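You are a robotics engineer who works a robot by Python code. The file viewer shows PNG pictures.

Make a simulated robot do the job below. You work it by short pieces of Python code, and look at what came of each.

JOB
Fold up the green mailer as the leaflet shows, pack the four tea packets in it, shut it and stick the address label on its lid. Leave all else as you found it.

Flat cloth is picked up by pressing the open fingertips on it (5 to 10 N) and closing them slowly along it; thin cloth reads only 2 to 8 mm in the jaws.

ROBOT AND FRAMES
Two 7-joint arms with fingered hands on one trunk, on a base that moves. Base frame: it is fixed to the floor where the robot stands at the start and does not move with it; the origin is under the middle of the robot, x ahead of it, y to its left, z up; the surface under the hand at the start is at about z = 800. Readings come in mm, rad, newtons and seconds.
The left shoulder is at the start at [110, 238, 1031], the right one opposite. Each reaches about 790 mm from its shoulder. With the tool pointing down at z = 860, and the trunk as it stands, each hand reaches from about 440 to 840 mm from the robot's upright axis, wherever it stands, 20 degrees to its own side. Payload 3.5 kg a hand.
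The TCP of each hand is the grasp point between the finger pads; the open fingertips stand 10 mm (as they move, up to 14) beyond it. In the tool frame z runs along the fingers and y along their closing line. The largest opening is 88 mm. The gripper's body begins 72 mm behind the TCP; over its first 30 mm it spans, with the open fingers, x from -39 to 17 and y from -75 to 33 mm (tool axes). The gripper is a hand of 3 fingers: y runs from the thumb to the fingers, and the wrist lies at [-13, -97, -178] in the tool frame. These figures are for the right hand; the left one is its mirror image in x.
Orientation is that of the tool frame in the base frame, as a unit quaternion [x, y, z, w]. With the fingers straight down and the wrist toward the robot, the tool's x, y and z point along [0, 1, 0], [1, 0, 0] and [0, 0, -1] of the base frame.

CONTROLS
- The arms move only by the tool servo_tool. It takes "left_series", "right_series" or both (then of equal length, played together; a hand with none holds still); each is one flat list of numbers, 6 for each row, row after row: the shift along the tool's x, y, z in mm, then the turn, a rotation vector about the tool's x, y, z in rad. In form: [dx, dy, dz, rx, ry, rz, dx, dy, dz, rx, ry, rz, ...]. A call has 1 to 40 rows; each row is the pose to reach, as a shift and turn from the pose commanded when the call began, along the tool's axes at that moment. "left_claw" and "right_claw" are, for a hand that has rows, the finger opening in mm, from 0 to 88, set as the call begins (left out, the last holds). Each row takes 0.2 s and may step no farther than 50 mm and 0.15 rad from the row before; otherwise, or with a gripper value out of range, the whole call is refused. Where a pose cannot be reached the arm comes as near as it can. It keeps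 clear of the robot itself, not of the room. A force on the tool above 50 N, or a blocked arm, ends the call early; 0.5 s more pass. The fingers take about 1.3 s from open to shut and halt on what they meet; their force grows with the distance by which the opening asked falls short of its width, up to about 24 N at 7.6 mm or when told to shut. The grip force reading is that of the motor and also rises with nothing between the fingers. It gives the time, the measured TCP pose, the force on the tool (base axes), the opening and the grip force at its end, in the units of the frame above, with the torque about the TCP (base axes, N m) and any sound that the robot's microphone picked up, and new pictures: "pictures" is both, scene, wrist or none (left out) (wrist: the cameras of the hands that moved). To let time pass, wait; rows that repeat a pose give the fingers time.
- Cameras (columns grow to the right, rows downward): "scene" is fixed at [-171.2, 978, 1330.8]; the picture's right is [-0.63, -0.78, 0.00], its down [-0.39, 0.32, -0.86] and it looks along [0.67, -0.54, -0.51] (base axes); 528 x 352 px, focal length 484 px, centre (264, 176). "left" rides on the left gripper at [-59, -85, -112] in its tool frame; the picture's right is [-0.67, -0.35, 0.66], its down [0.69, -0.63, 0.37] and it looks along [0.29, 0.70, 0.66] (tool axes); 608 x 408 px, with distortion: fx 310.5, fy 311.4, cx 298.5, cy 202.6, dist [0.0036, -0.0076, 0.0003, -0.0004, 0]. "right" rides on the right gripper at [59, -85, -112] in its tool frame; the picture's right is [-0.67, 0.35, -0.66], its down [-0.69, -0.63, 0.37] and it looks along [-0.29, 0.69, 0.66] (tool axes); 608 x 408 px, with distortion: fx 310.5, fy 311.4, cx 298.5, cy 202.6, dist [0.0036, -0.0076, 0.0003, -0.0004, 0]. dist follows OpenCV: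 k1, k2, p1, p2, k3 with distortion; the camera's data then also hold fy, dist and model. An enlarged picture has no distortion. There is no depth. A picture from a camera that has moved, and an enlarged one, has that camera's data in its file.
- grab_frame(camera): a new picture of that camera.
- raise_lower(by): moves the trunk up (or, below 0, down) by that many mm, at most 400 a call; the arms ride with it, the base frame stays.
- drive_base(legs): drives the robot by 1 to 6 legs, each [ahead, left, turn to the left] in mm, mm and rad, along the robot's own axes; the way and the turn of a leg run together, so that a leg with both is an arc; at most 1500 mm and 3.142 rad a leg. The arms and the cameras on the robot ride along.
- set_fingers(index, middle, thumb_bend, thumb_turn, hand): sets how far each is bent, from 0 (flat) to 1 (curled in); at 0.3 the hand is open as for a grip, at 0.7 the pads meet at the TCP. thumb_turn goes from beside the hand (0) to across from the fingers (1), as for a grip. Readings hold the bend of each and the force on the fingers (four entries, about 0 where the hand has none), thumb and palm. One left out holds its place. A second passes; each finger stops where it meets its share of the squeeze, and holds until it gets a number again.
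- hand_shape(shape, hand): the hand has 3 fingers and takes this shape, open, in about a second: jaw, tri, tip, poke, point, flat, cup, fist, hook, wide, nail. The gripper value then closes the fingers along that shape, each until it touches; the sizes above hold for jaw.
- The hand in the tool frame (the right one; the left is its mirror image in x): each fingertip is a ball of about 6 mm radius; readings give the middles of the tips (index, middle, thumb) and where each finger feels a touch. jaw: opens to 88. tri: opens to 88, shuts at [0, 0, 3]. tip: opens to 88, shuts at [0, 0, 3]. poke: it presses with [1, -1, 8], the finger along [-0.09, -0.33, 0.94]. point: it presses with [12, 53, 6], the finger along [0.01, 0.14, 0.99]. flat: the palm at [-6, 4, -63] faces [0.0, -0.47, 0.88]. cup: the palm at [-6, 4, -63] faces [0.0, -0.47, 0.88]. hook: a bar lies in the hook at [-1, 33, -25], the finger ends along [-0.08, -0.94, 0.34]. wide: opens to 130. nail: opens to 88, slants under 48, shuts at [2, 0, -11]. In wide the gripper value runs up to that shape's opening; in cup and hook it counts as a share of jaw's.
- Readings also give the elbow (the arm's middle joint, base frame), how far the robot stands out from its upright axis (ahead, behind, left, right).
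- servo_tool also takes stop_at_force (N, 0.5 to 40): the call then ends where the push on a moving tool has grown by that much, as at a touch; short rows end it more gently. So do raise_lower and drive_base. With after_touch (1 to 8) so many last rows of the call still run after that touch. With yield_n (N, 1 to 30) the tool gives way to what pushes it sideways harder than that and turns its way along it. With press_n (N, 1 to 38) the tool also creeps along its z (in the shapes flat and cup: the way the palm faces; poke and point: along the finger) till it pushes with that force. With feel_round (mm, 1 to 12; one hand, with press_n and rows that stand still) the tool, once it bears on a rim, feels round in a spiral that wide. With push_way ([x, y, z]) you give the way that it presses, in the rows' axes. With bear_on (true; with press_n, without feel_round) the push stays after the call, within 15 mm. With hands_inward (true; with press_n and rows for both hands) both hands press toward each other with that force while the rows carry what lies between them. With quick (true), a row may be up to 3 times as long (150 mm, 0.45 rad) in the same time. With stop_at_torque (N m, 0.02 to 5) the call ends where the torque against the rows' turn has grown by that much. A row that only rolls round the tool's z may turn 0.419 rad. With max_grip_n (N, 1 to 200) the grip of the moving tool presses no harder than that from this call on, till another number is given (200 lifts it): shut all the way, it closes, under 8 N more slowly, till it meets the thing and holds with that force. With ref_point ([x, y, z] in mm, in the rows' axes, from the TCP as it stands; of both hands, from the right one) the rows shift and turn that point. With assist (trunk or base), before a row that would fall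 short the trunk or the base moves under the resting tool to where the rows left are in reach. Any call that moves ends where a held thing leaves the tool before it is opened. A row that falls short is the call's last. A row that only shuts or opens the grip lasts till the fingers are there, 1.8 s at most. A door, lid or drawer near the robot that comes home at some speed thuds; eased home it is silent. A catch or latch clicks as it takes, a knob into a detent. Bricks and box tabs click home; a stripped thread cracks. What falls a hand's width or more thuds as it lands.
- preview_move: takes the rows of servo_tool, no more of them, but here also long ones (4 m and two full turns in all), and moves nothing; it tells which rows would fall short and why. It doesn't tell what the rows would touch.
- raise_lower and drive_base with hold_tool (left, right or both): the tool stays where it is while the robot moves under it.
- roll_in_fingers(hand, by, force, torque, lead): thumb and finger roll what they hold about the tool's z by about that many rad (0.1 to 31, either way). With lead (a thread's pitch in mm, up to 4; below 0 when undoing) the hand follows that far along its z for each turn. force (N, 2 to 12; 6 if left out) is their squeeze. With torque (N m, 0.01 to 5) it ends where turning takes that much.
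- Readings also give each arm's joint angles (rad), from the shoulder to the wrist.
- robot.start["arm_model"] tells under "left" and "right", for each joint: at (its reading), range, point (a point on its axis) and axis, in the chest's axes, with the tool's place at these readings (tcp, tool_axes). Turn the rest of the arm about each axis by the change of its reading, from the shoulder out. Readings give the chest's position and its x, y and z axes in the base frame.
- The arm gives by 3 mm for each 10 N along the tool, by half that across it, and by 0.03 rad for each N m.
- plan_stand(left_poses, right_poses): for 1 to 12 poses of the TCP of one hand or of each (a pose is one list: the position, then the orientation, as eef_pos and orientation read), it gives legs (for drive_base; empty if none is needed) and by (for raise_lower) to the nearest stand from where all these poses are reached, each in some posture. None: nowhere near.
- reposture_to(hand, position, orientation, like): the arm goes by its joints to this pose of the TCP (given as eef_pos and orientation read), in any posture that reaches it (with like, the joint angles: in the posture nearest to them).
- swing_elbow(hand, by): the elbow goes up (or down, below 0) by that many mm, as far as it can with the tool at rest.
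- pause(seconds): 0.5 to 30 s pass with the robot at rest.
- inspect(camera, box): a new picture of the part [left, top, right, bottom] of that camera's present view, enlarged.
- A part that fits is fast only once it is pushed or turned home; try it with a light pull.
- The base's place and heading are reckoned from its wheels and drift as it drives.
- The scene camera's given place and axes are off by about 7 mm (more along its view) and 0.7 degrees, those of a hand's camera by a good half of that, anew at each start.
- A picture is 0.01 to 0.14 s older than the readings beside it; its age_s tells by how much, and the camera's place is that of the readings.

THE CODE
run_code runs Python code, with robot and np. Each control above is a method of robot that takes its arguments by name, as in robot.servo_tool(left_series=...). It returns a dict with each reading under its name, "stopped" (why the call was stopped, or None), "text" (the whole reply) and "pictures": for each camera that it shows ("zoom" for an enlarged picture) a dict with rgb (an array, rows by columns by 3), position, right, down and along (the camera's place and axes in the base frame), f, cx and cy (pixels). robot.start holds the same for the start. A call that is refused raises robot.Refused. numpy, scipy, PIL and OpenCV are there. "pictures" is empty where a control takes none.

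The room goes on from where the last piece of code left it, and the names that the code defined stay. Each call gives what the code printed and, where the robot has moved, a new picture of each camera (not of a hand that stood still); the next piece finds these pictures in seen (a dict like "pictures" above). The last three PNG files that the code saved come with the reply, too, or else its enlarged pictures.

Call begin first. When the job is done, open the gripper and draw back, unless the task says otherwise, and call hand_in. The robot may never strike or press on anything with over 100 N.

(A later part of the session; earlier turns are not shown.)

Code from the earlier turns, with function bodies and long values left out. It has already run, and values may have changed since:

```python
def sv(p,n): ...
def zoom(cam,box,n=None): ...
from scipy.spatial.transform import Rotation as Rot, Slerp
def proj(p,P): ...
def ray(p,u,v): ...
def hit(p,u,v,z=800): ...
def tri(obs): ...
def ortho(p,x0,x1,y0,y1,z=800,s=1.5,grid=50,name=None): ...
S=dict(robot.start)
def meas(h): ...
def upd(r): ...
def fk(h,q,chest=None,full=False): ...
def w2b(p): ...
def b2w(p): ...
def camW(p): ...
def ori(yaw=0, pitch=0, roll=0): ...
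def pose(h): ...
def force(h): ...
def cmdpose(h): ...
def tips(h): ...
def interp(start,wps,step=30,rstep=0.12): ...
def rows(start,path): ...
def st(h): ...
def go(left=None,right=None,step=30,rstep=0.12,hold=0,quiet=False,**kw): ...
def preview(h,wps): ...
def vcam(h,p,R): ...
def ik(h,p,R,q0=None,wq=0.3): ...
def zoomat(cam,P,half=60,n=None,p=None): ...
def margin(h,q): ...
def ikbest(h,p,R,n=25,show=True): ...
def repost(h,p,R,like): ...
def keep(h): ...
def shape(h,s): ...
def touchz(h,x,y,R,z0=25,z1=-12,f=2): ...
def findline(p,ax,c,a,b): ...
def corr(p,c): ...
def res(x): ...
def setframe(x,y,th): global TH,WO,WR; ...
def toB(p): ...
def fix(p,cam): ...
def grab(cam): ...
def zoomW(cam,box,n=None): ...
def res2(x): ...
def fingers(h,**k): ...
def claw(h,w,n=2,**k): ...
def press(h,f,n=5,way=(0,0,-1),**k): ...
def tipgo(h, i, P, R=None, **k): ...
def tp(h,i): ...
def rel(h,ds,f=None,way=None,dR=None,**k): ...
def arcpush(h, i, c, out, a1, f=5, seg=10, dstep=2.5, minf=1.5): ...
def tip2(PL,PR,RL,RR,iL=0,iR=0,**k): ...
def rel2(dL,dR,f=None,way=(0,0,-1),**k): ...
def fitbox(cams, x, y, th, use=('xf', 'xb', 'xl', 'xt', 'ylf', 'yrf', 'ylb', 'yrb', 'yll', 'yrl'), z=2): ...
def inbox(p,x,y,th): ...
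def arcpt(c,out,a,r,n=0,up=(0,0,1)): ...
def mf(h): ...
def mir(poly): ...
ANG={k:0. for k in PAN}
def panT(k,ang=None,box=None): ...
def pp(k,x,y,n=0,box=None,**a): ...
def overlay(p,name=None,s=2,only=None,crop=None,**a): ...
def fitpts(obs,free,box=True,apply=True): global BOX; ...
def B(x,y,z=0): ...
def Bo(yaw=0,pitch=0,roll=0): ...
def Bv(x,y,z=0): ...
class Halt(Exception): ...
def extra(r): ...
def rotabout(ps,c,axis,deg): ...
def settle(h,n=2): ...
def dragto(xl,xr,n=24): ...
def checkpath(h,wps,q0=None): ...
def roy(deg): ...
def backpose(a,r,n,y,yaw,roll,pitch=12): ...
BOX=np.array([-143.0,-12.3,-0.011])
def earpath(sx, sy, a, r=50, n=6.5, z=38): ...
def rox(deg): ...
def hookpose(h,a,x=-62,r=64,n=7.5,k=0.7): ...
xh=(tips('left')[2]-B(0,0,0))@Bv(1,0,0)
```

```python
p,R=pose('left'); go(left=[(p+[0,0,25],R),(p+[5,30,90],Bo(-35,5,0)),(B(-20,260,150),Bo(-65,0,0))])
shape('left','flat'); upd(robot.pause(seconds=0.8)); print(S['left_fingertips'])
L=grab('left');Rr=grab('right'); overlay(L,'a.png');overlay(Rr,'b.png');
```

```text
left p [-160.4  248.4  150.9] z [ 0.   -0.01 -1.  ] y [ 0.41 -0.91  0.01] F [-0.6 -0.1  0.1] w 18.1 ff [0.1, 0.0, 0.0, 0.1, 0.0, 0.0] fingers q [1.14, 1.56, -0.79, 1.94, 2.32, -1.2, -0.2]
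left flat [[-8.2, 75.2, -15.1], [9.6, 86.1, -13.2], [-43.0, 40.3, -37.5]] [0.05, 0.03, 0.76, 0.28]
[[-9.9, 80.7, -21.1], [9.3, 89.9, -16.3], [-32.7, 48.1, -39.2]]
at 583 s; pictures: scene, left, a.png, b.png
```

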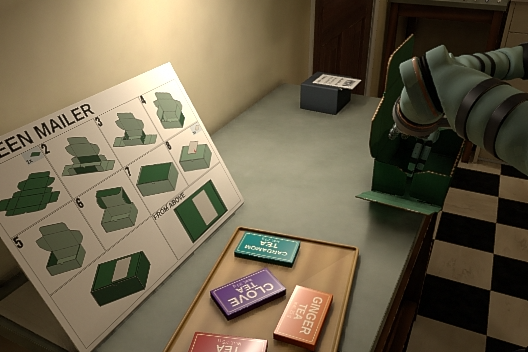

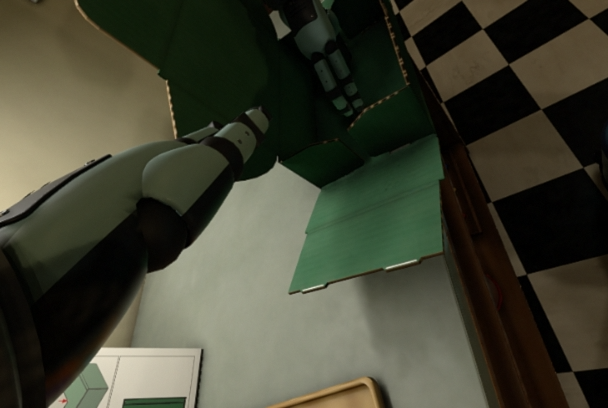

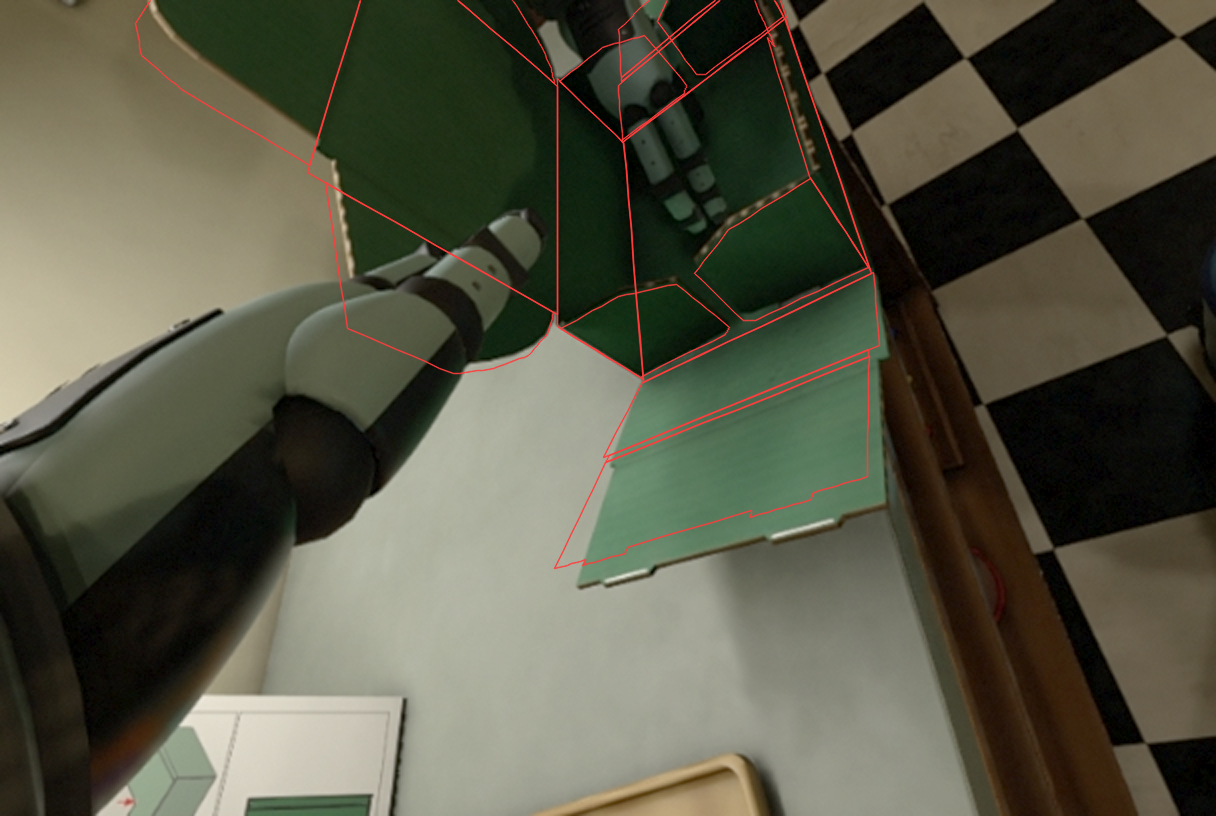

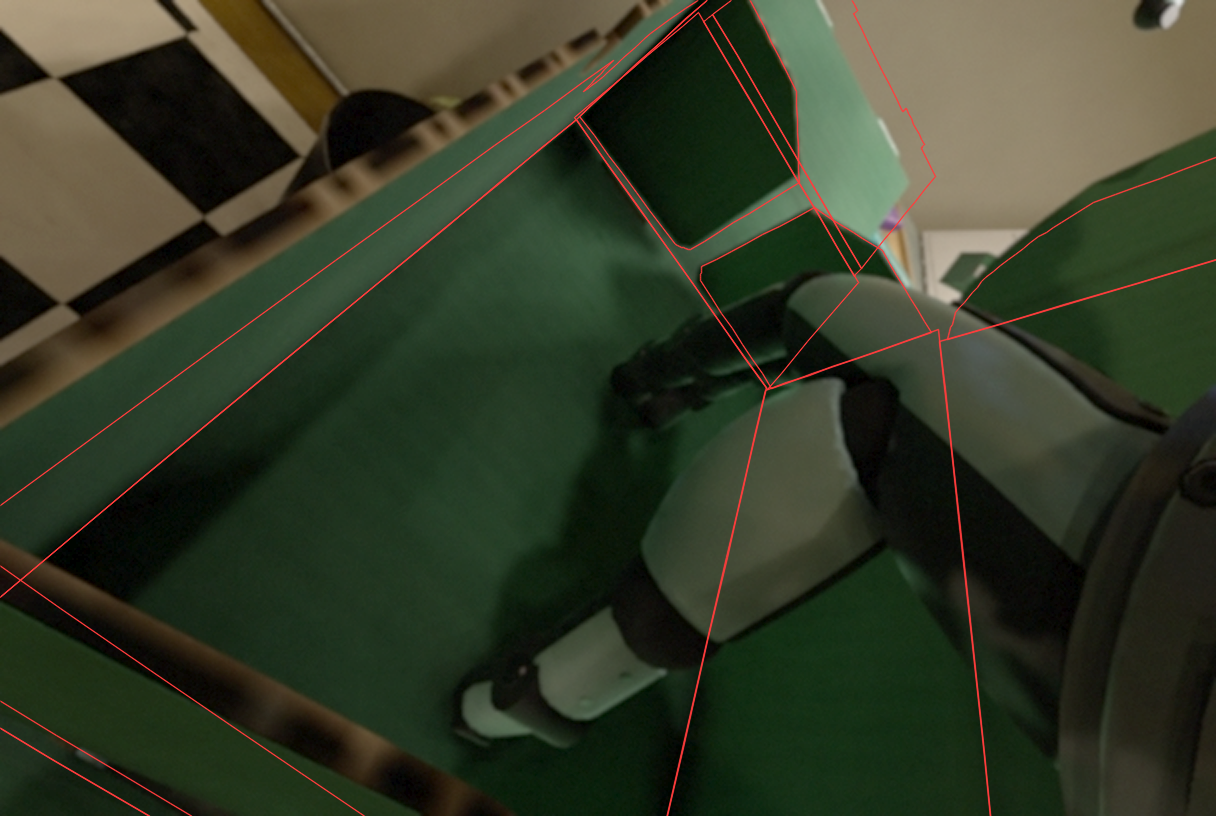

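```python
fitpts([(L,2,'lid',275.2,101.5,316,148),(L,2,'dL',247,165.5,352,274),(L,2,'front',-142,110,819,169),(L,2,'iL',64,265,578,585),(L,2,'iL',-64,265,884,506),(L,2,'sL',-70,187,888,356),(L,2,'back',141.6,110,558,327)],['front','back','lid','sL'],box=False,apply=False)
fitpts([(L,2,'lid',275.2,101.5,316,148),(L,2,'front',-142,110,819,169),(L,2,'iL',64,265,578,585),(L,2,'iL',-64,265,884,506),(L,2,'sL',-70,187,888,356),(L,2,'back',141.6,110,558,327)],['front','back','lid','sL'],box=False)
def inB(P): return (np.array(P)-B(0,0,0))@Rot.from_euler('z',BOX[2]).as_matrix()
print(inB(pp('dL',220,165)))
def spat(h,a,f,d=45,n=7,x=5,pitch=10,yaw=88):
    sy=1 if h=='left' else -1; s='L' if sy>0 else 'R'
    R=Bo(-sy*yaw,pitch,0); P=pp('i'+s,x,sy*(193+d),-n,**{'s'+s:a,'t'+s:f,'i'+s:f})
    return (P-R@np.array([9.3*sy,89.9,-16.3]),R)
p,R=spat('left',26,0,n=16)
checkpath('left',[(p+Bv(0,55,10),R),(p,R),spat('left',60,10),spat('left',90,12),spat('left',90,47,pitch=0)])
go(left=[(p+Bv(0,60,100),R),(p+Bv(0,60,8),R)])
go(left=(p,R),step=6,stop_at_force=3)
go(left=[spat('left',30,2),spat('left',37,5),spat('left',45,8),spat('left',52,9)],step=7,hold=2); print(mf('left'),S['left_finger forces'])
L=grab('left');Rr=grab('right'); overlay(L,'a.png',sL=52,tL=9,iL=9);overlay(Rr,'b.png',sL=52,tL=9,iL=9);
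```

```text
fit [84.99, 90.727, 0.756, 27.267] res [5.7, -0.3, 7.1, 18.7, 0.2, 0.4, -2.7, 1.8, 0.8, 0.1, -1.2, 0.5, 1.3, -1.5]
fit [84.99, 89.053, 1.566, 27.267] res [3.0, 2.7, 0.2, 0.4, -2.7, 1.8, 0.8, 0.1, -1.2, 0.5, -0.2, -0.7]
[ 69.35313967 165.         151.98551356]
[-146.  360.   20.] e 0.0 m 0.14 [ 0.79  1.3  -0.64  1.3   2.72 -1.63 -1.07]
[-147.  305.   10.] e 0.0 m 0.27 [ 0.8   1.26 -0.66  1.45  2.6  -1.47 -1.01]
[-148.  239.   83.] e 0.0 m 0.31 [ 0.94  1.29 -0.68  1.65  2.55 -1.41 -0.74]
[-148.  172.   94.] e 0.0 m 0.46 [ 1.05  1.2  -0.74  1.75  2.41 -1.32 -0.57]
[-149.  140.   68.] e 0.0 m 0.68 [ 1.17  1.1  -0.88  1.77  2.19 -1.34 -0.36]
left p [-145.9  364.9   18.5] z [ 0.   -0.17 -0.98] y [ 0.02 -0.98  0.17] F [-0.9  0.8  0. ] w 80.6 ff [0.0, 0.1, 0.1, 0.1, 0.1, 0.0] flat q [0.78, 1.3, -0.61, 1.3, 2.72, -1.65, -1.07]
left p [-145.4  306.1   10.2] z [ 0.   -0.17 -0.99] y [ 0.02 -0.99  0.17] F [ 0.4 -0.1 -0.8] w 80.6 ff [0.1, 0.0, 0.0, 0.0, 0.0, 0.0] flat q [0.77, 1.25, -0.62, 1.46, 2.58, -1.49, -0.99]
left p [-148.6  256.2   73.5] z [ 0.   -0.17 -0.99] y [ 0.03 -0.99  0.17] F [ 0.6  0.6 -0.4] w 80.6 ff [0.0, 0.7, 0.0, 0.0, 0.1, 0.1] flat q [0.9, 1.31, -0.65, 1.65, 2.57, -1.43, -0.78]
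[-0.1  0.5 -0.1] [0.0, 0.7, 0.0, 0.0, 0.1, 0.1]
at 594 s; pictures: scene, left, a.png, b.png
```

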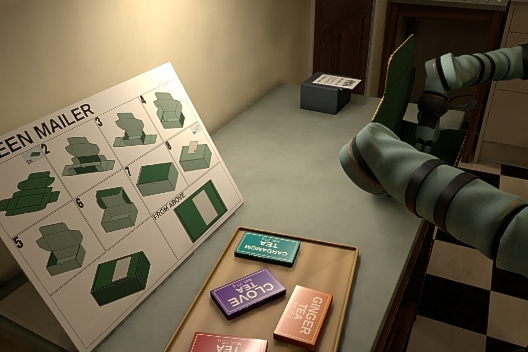

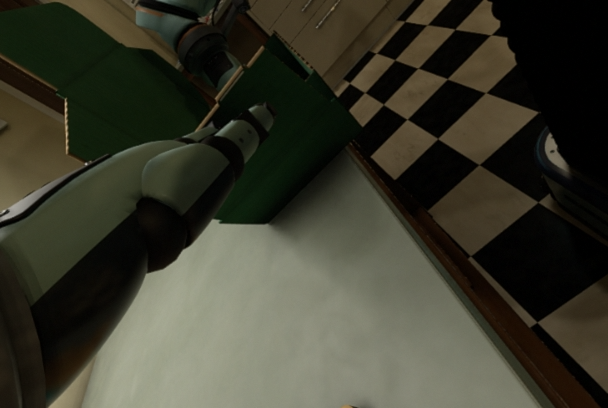

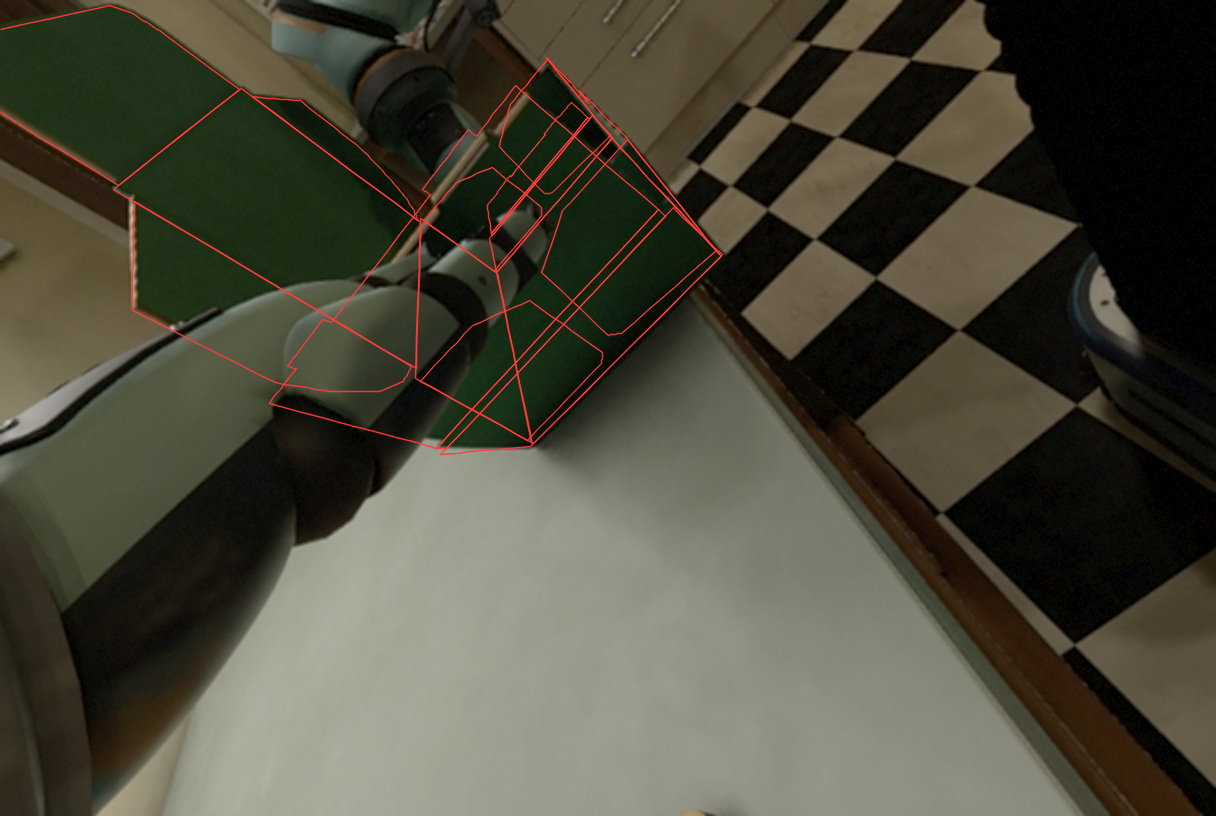

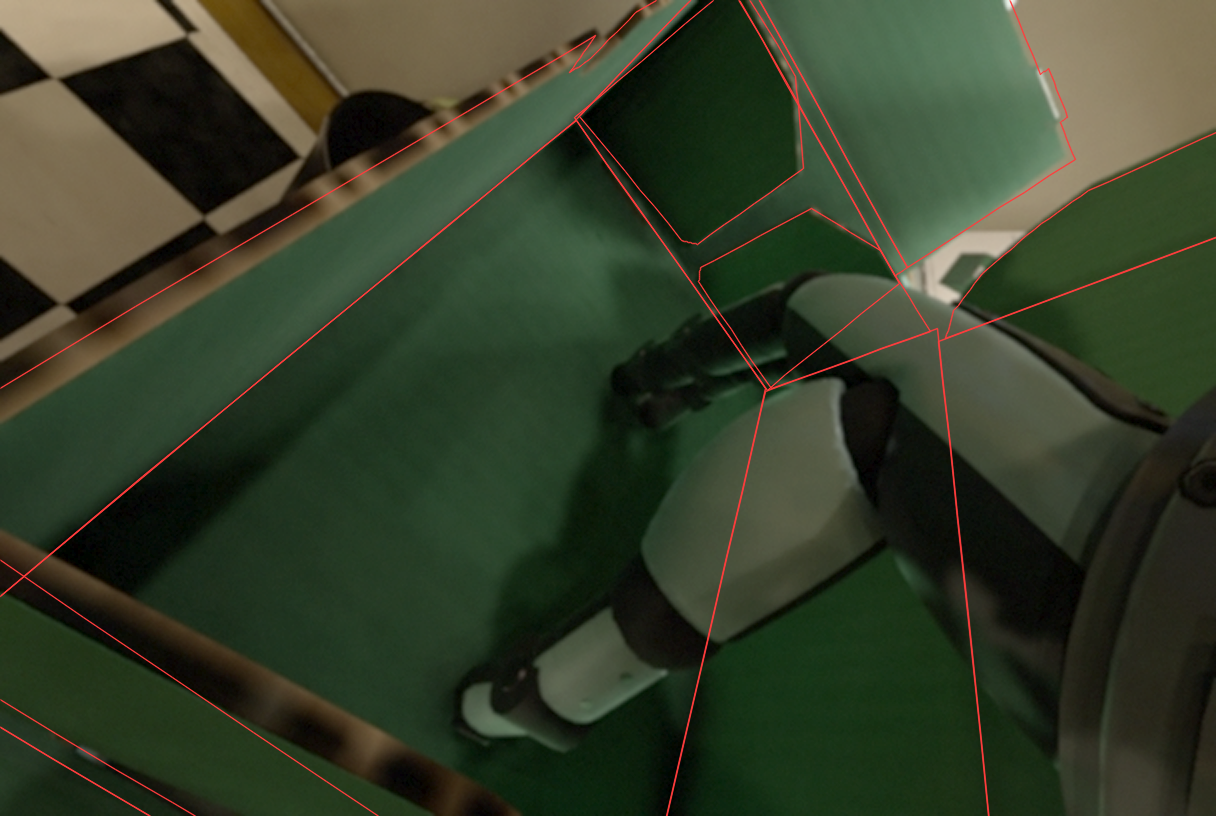

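```python
go(left=[spat('left',58,8),spat('left',64,8),spat('left',70,8)],step=5,hold=2); print(mf('left'),S['left_finger forces'])
overlay(grab('right'),'a.png',sL=70,tL=8,iL=8)
go(left=[spat('left',a,9) for a in (76,82,88)]+[spat('left',90,14)],step=5,hold=2); print(mf('left'),S['left_finger forces'])
ANG.update(sL=90,tL=14,iL=14)
L=grab('left');Rr=grab('right'); overlay(L,'b.png');overlay(Rr,'c.png');
```

```text
left p [-147.6  221.1   90.2] z [ 0.   -0.18 -0.98] y [ 0.02 -0.98  0.18] F [-0.1  0.3 -0.9] w 80.6 ff [0.0, 0.8, 0.0, 0.1, 0.1, 0.0] flat q [0.96, 1.28, -0.66, 1.7, 2.52, -1.39, -0.68]
[-0.2  1.  -0.2] [0.0, 0.8, 0.0, 0.1, 0.1, 0.0]
left p [-149.2  169.6   92.7] z [ 0.01 -0.18 -0.98] y [ 0.02 -0.98  0.18] F [-1.1  1.7  1.5] w 80.6 ff [0.0, 1.5, 0.0, 0.0, 0.0, 0.0] flat q [1.03, 1.2, -0.71, 1.77, 2.39, -1.32, -0.55]
[0.2 1.1 1. ] [0.0, 1.5, 0.0, 0.0, 0.0, 0.0]
at 602 s; pictures: scene, left, a.png, b.png, c.png
```

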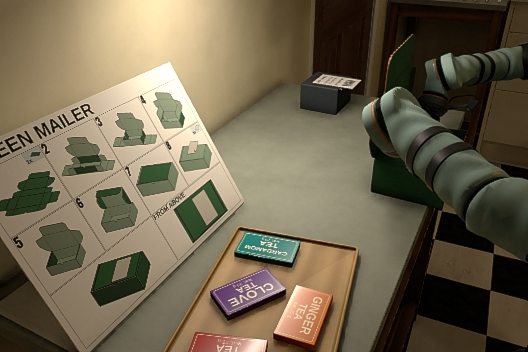

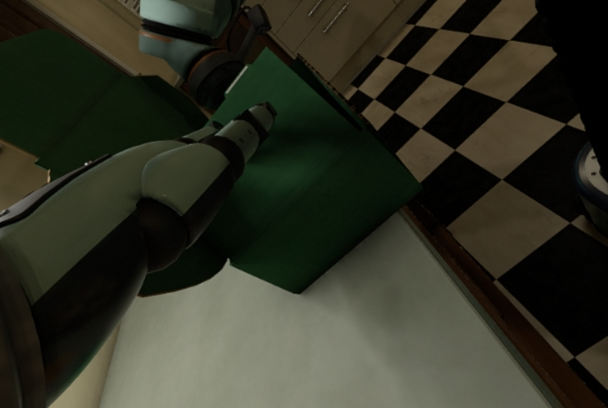

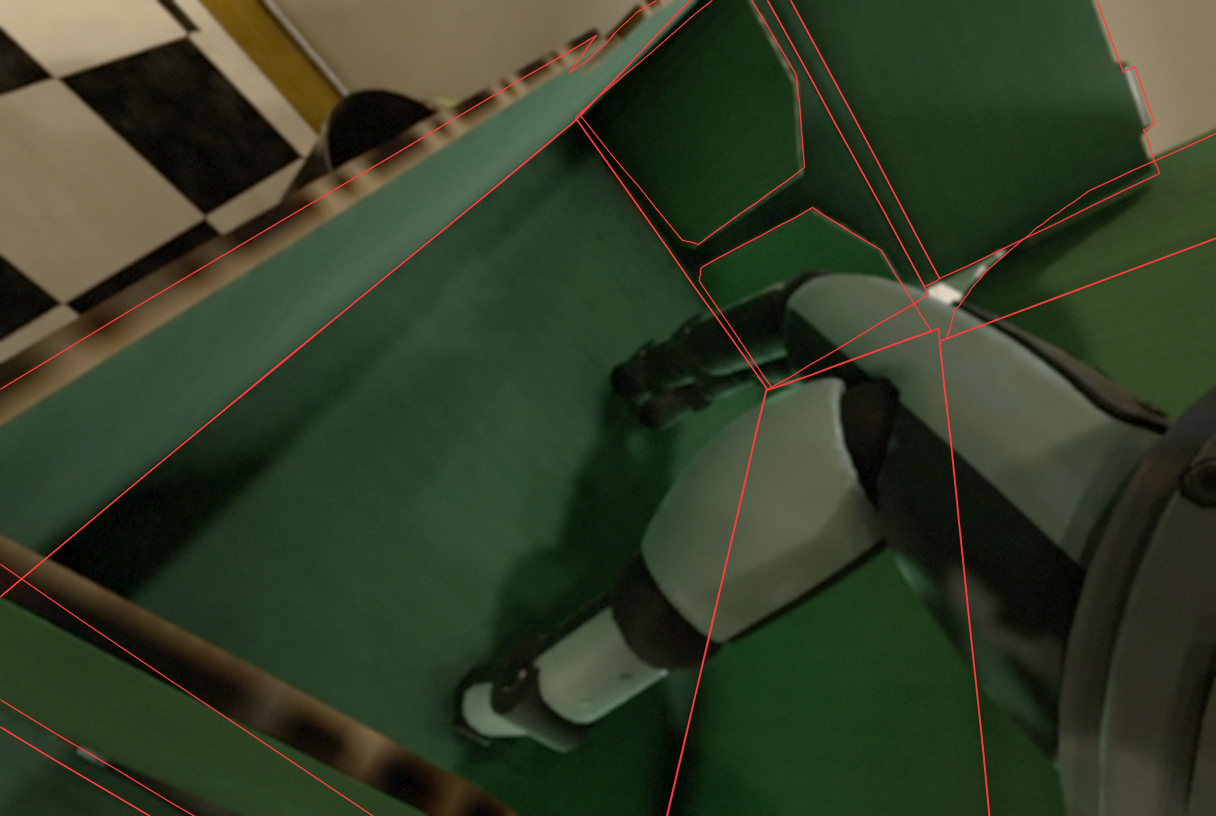

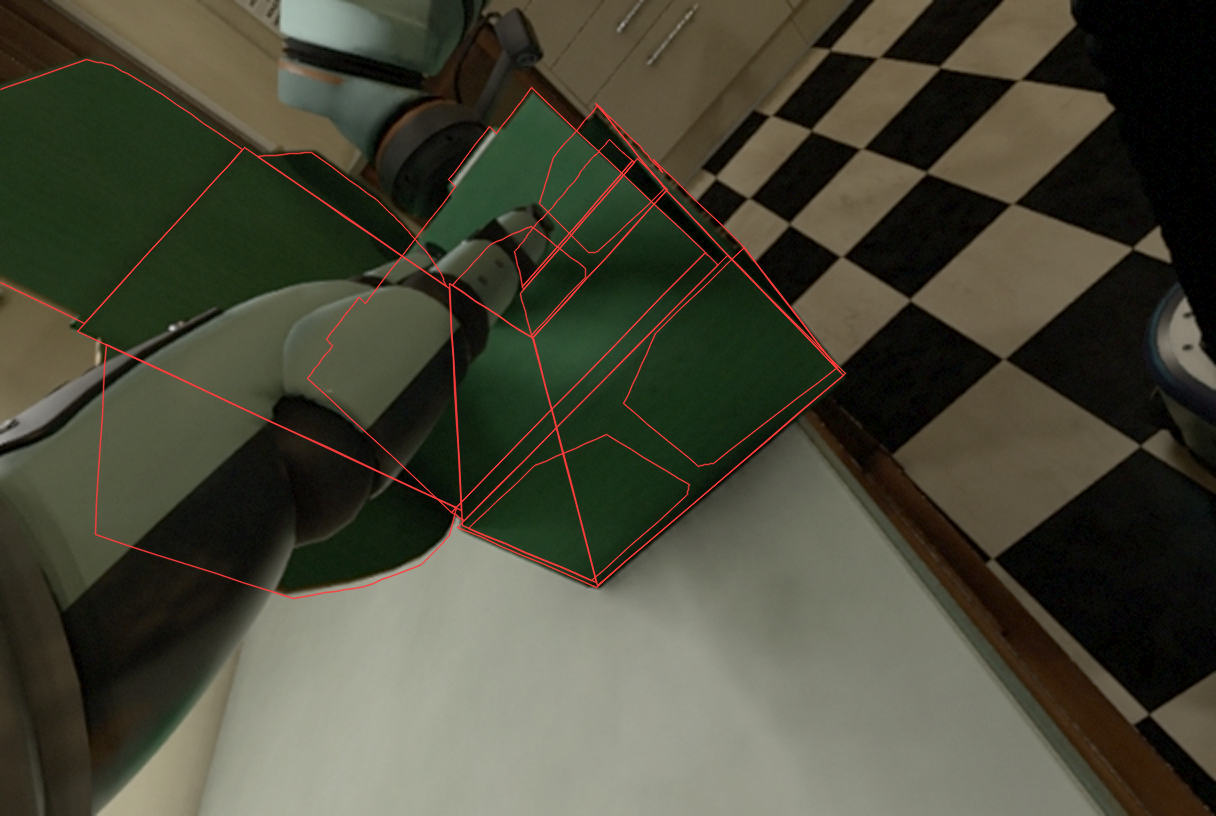

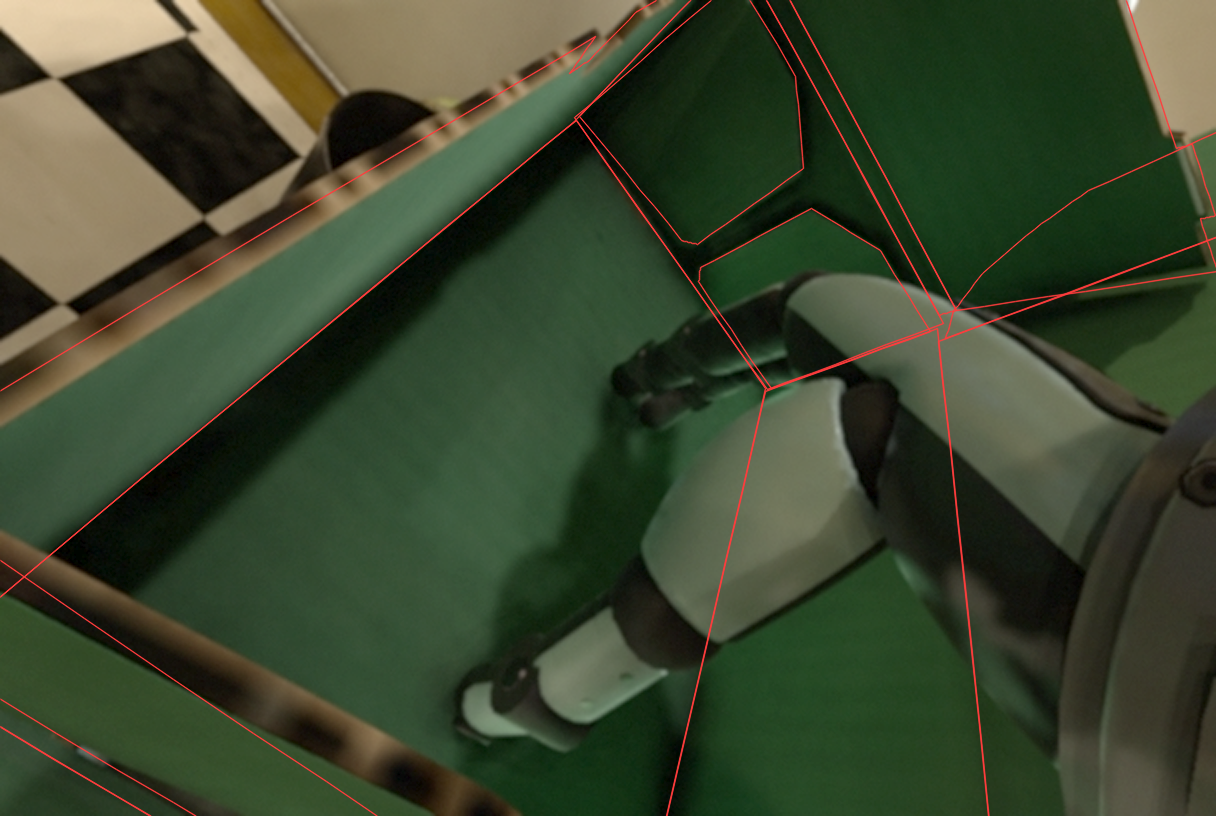

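```python
go(left=[spat('left',90,f,pitch=10-(f-14)/4) for f in (19,24,29,34)],step=5,hold=2); print(mf('left'),S['left_finger forces'])
go(left=[spat('left',90,f,pitch=10-(f-14)/4) for f in (38,42,45)],step=5,hold=2); print(mf('left'),S['left_finger forces'],S['right_finger forces'])
ANG.update(tL=45,iL=45)
L=grab('left');Rr=grab('right'); overlay(L,'a.png');overlay(Rr,'b.png'); zoomat('left',B(-68,110,76),50,'c.png');
```

```text
left p [-148.4  145.6   82. ] z [ 0.   -0.09 -1.  ] y [ 0.02 -1.    0.09] F [-0.4 -0.5  2.8] w 80.6 ff [0.0, 2.3, 0.0, 0.0, 0.1, 0.0] flat q [1.11, 1.14, -0.79, 1.79, 2.26, -1.32, -0.43]
[-0.4  1.2  1.6] [0.0, 2.3, 0.0, 0.0, 0.1, 0.0]
left p [-147.2  139.4   67.1] z [ 0.   -0.03 -1.  ] y [ 0.02 -1.    0.03] F [ 1.4 -0.5  1.6] w 80.6 ff [0.0, 1.8, 0.0, 0.0, 0.0, 0.1] flat q [1.14, 1.1, -0.84, 1.79, 2.2, -1.33, -0.38]
[ 0.2 -0.9  2. ] [0.0, 1.8, 0.0, 0.0, 0.0, 0.1] [0.0, 8.9, 0.0, 0.0, 10.9, 0.0]
at 610 s; pictures: scene, left, a.png, b.png, c.png
```

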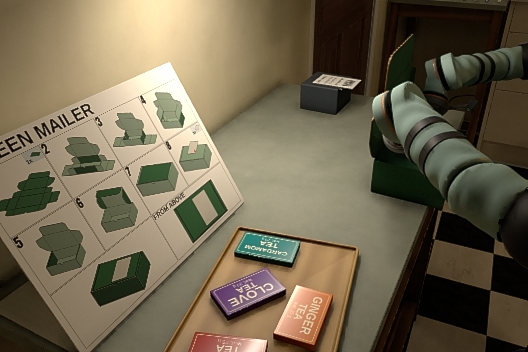

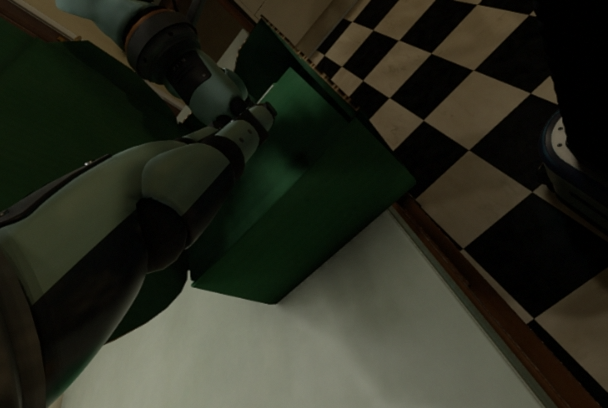

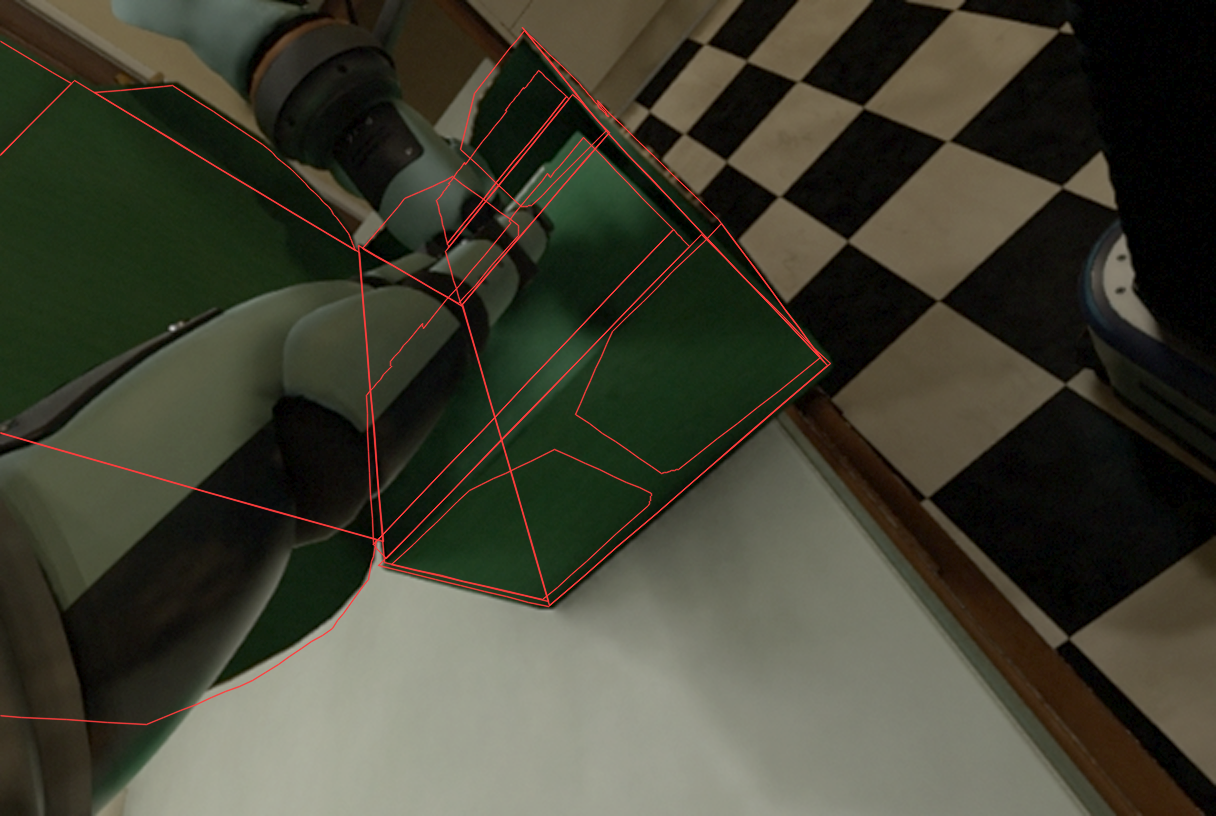

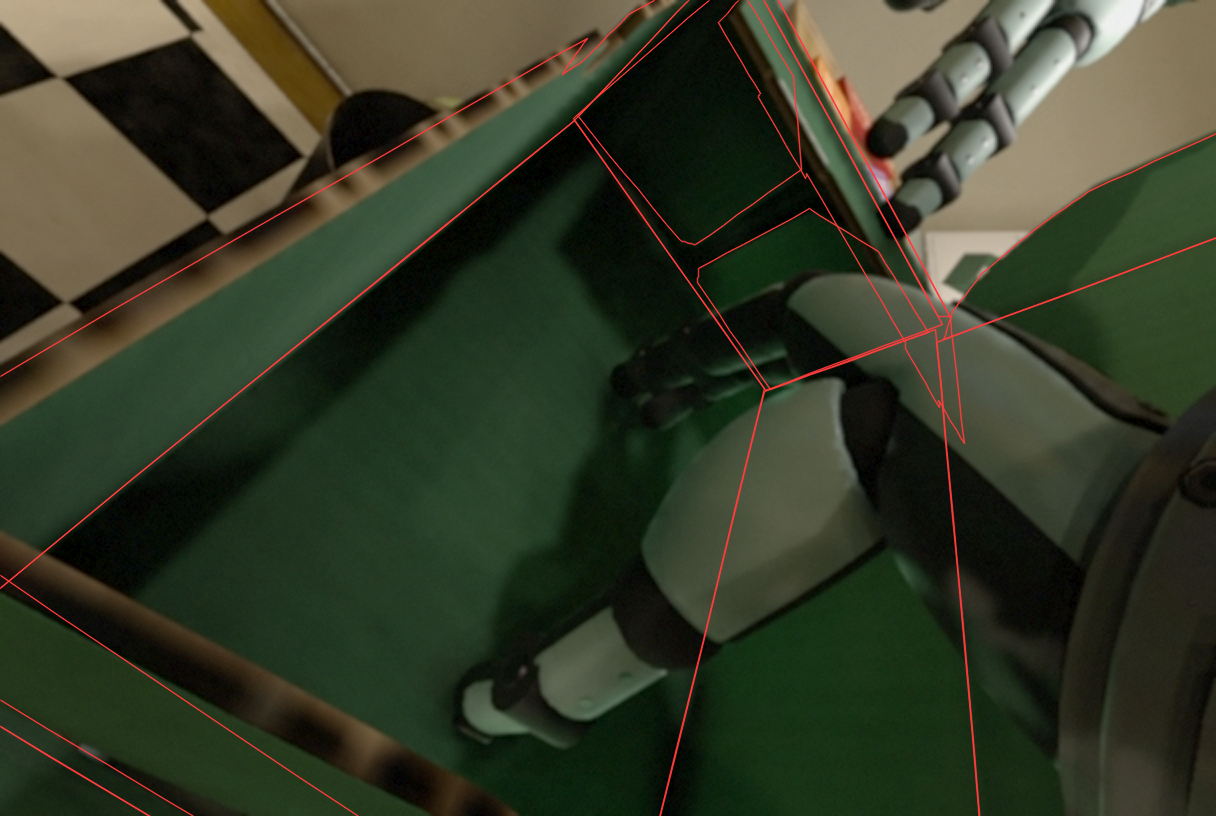

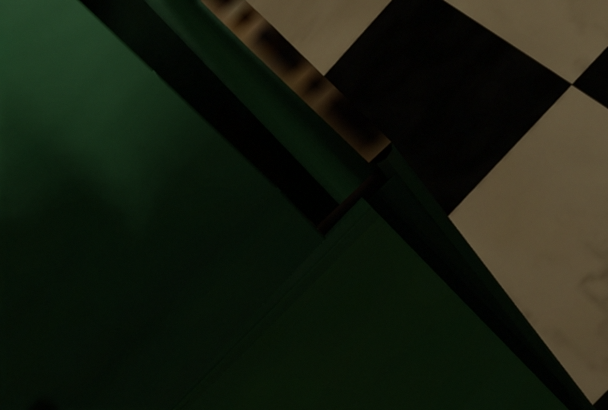

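```python
p,R=pose('right'); go(right=(p+Bv(0,-8,12),R),quiet=True); claw('right',20)
go(right=[(B(-15,-40,60),R),(B(-30,-40,125),Bo(88,0,-3))])
shape('right','point'); upd(robot.pause(seconds=0.8)); print(S['right_fingertips'])
def flappt(s,psi,d=55,n=6,x=-35):
    sy=1 if s=='L' else -1
    return pp('i'+s,x,sy*(193+d),-n,**{'s'+s:90,'t'+s:psi/2,'i'+s:psi/2})
RR=Bo(88,0,-3)
tipgo('right',0,[flappt('L',86,n=30)],RR)
tipgo('right',0,[flappt('L',86,n=8),flappt('L',94)],RR,step=4,hold=2); print(mf('right'),S['right_finger forces'],S['left_finger forces'])
L=grab('left');Rr=grab('right'); overlay(L,'a.png');overlay(Rr,'b.png');
```

```text
right w 19.0 [[5.8, 14.5, 2.9], [-10.1, 15.8, 3.2], [0.0, -17.4, 3.3]] [0.0, 0.0, 0.0, 0.0, 0.1, 0.0]
right p [-174.5  -52.3  125.2] z [ 0.05 -0.   -1.  ] y [ 0.05  1.   -0.  ] F [ 0.  -0.2 -0.2] w 18.7 ff [0.2, 0.1, 0.1, 0.1, 0.0, 0.1] jaw q [1.38, 0.92, -0.92, 1.91, 2.02, -1.35, 0.04]
right point [[11.1, 53.5, -1.3], [-8.4, -6.6, -43.0], [16.0, 27.5, -22.0]] [0.27, 0.96, 0.95, 0.57]
[[10.7, 52.8, 0.5], [-8.7, -6.0, -49.1], [14.9, 25.6, -23.3]]
right p [-168.3  -10.6  113.8] z [ 0.05 -0.   -1.  ] y [ 0.05  1.   -0.  ] F [-0.8 -0.1 -0.1] w 0.1 ff [0.1, 0.0, 0.0, 0.1, 0.1, 0.0] point q [1.43, 0.79, -0.97, 1.83, 1.94, -1.34, 0.09]
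right p [-169.8  -11.8   84.2] z [ 0.05 -0.   -1.  ] y [0.05 1.   0.  ] F [ 0.  -0.8  0.3] w 80.6 ff [1.1, 0.0, 0.1, 0.1, 0.0, 0.1] point q [1.36, 0.78, -0.99, 1.83, 1.87, -1.3, 0.05]
[0.4 0.1 1.2] [1.1, 0.0, 0.1, 0.1, 0.0, 0.1] [0.1, 0.0, 0.1, 0.0, 0.1, 0.0]
at 622 s; pictures: scene, right, a.png, b.png
```

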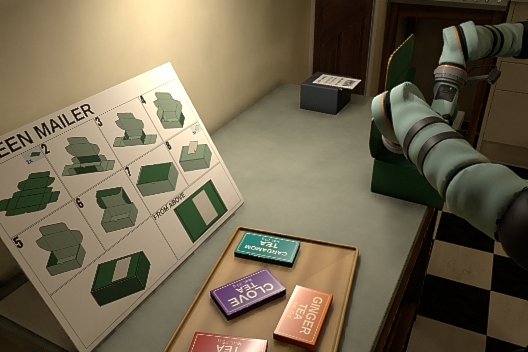

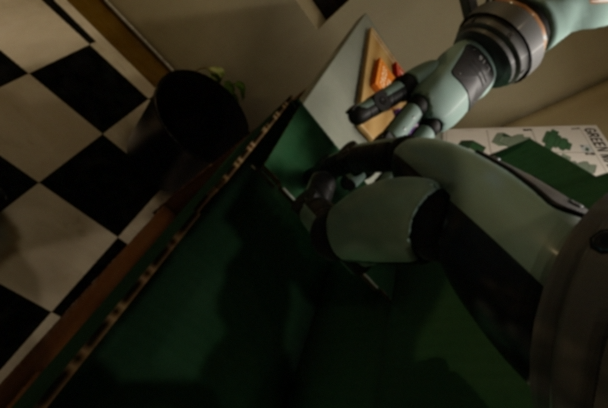

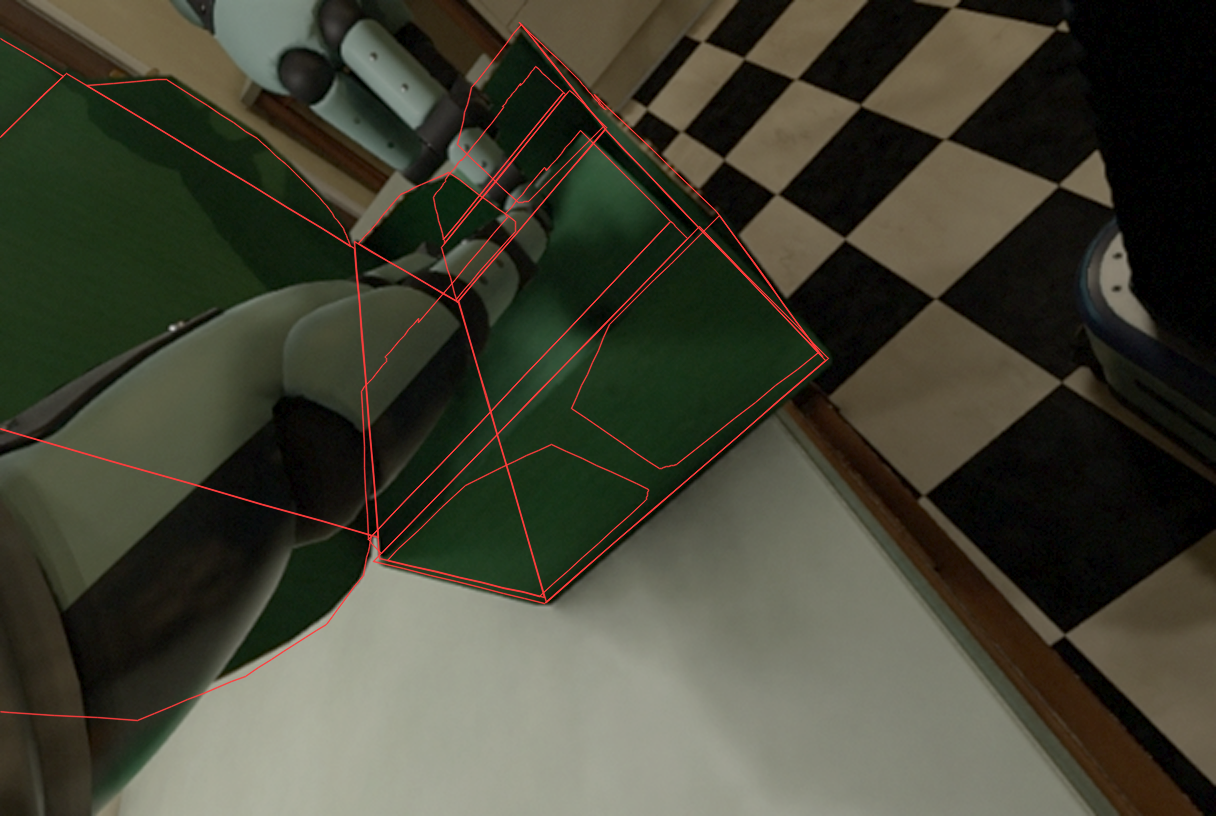

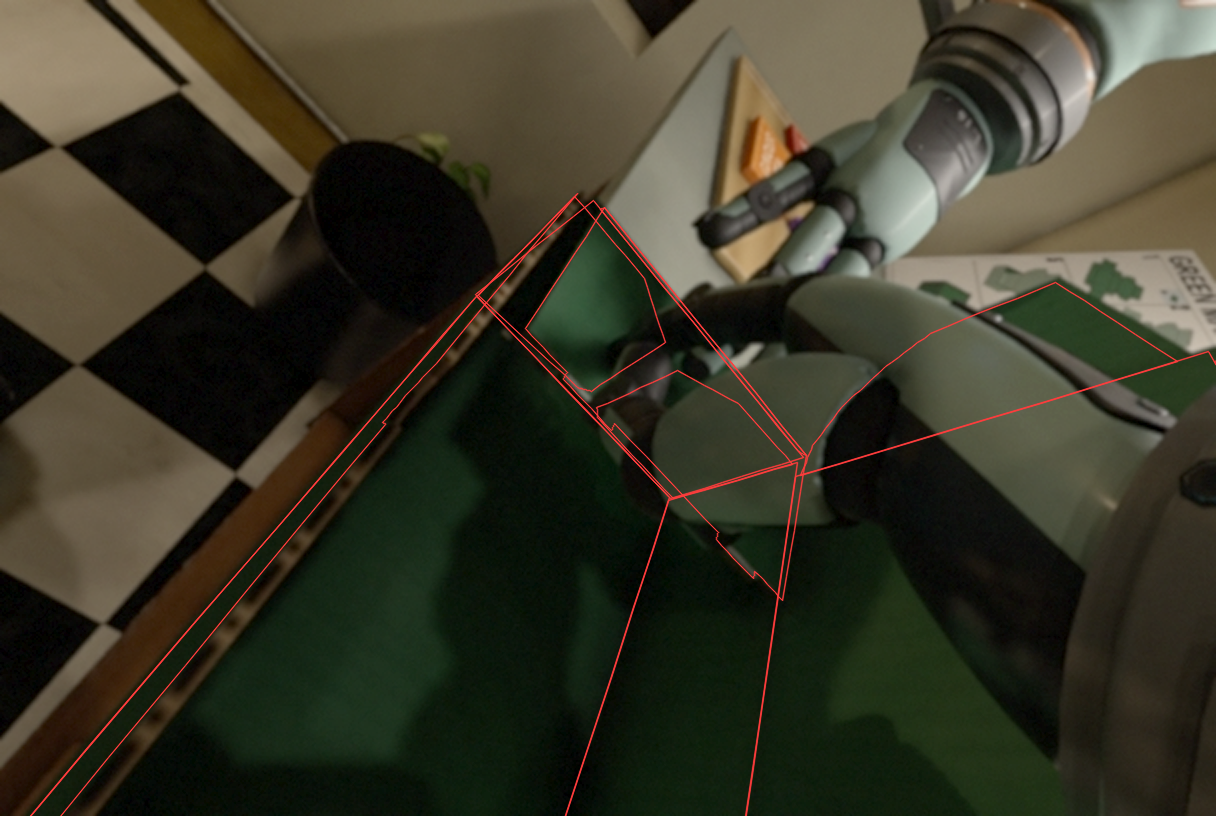

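```python
RL=Bo(-88,10,0); p,R=pose('left')
tipgo('left',1,[tips('left')[1]+[0,0,14],B(-15,135,100),B(-28,130,52)],[R,RL,RL],step=15,quiet=True)
tipgo('left',1,[B(-28,117.5,52)],RL,step=3,stop_at_force=1.5); tp('left',1)
for seg in ((100,108,116,124),(132,140,148)):
    tipgo('right',0,[flappt('L',s) for s in seg],RR,step=5,hold=2); print(mf('right'),S['right_finger forces'],S['left_finger forces'])
ANG.update(tL=74,iL=74)
L=grab('left');Rr=grab('right'); overlay(L,'a.png');overlay(Rr,'b.png');
```

```text
left p [-181.5  189.5   18.2] z [ 0.   -0.18 -0.98] y [ 0.03 -0.98  0.18] F [0.2 1.2 0.8] w 80.6 ff [0.1, 1.2, 0.0, 0.0, 0.1, 0.1] flat q [0.81, 1.22, -0.7, 1.84, 2.29, -1.18, -0.71]
left tip [-169.7  104.6   50. ] F [0.2 1.2 0.8] ff [0.1, 1.2, 0.0, 0.0, 0.1, 0.1] touch [None, [5.8, 95.8, -15.5], None]
right p [-168.2   -5.    51.6] z [ 0.06  0.   -1.  ] y [0.04 1.   0.  ] F [-0.6 -0.4  1.5] w 80.7 ff [2.0, 0.1, 0.0, 0.1, 0.1, 0.1] point q [1.3, 0.74, -1.01, 1.8, 1.8, -1.25, -0.0]
[-0.3 -0.2  2. ] [2.0, 0.1, 0.0, 0.1, 0.1, 0.1] [0.0, 0.0, 0.1, 0.0, 0.1, 0.1]
right p [-168.7    5.1   35.5] z [ 0.05 -0.01 -1.  ] y [ 0.05  1.   -0.01] F [-0.2 -1.1  2.4] w 80.7 ff [2.0, 0.0, 0.0, 0.0, 0.0, 0.0] point q [1.29, 0.69, -1.03, 1.76, 1.74, -1.24, 0.01]
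[ 0.2 -1.8  1.6] [2.0, 0.0, 0.0, 0.0, 0.0, 0.0] [0.0, 1.3, 0.0, 0.0, 0.1, 0.1]
at 632 s; pictures: scene, right, left, a.png, b.png
```

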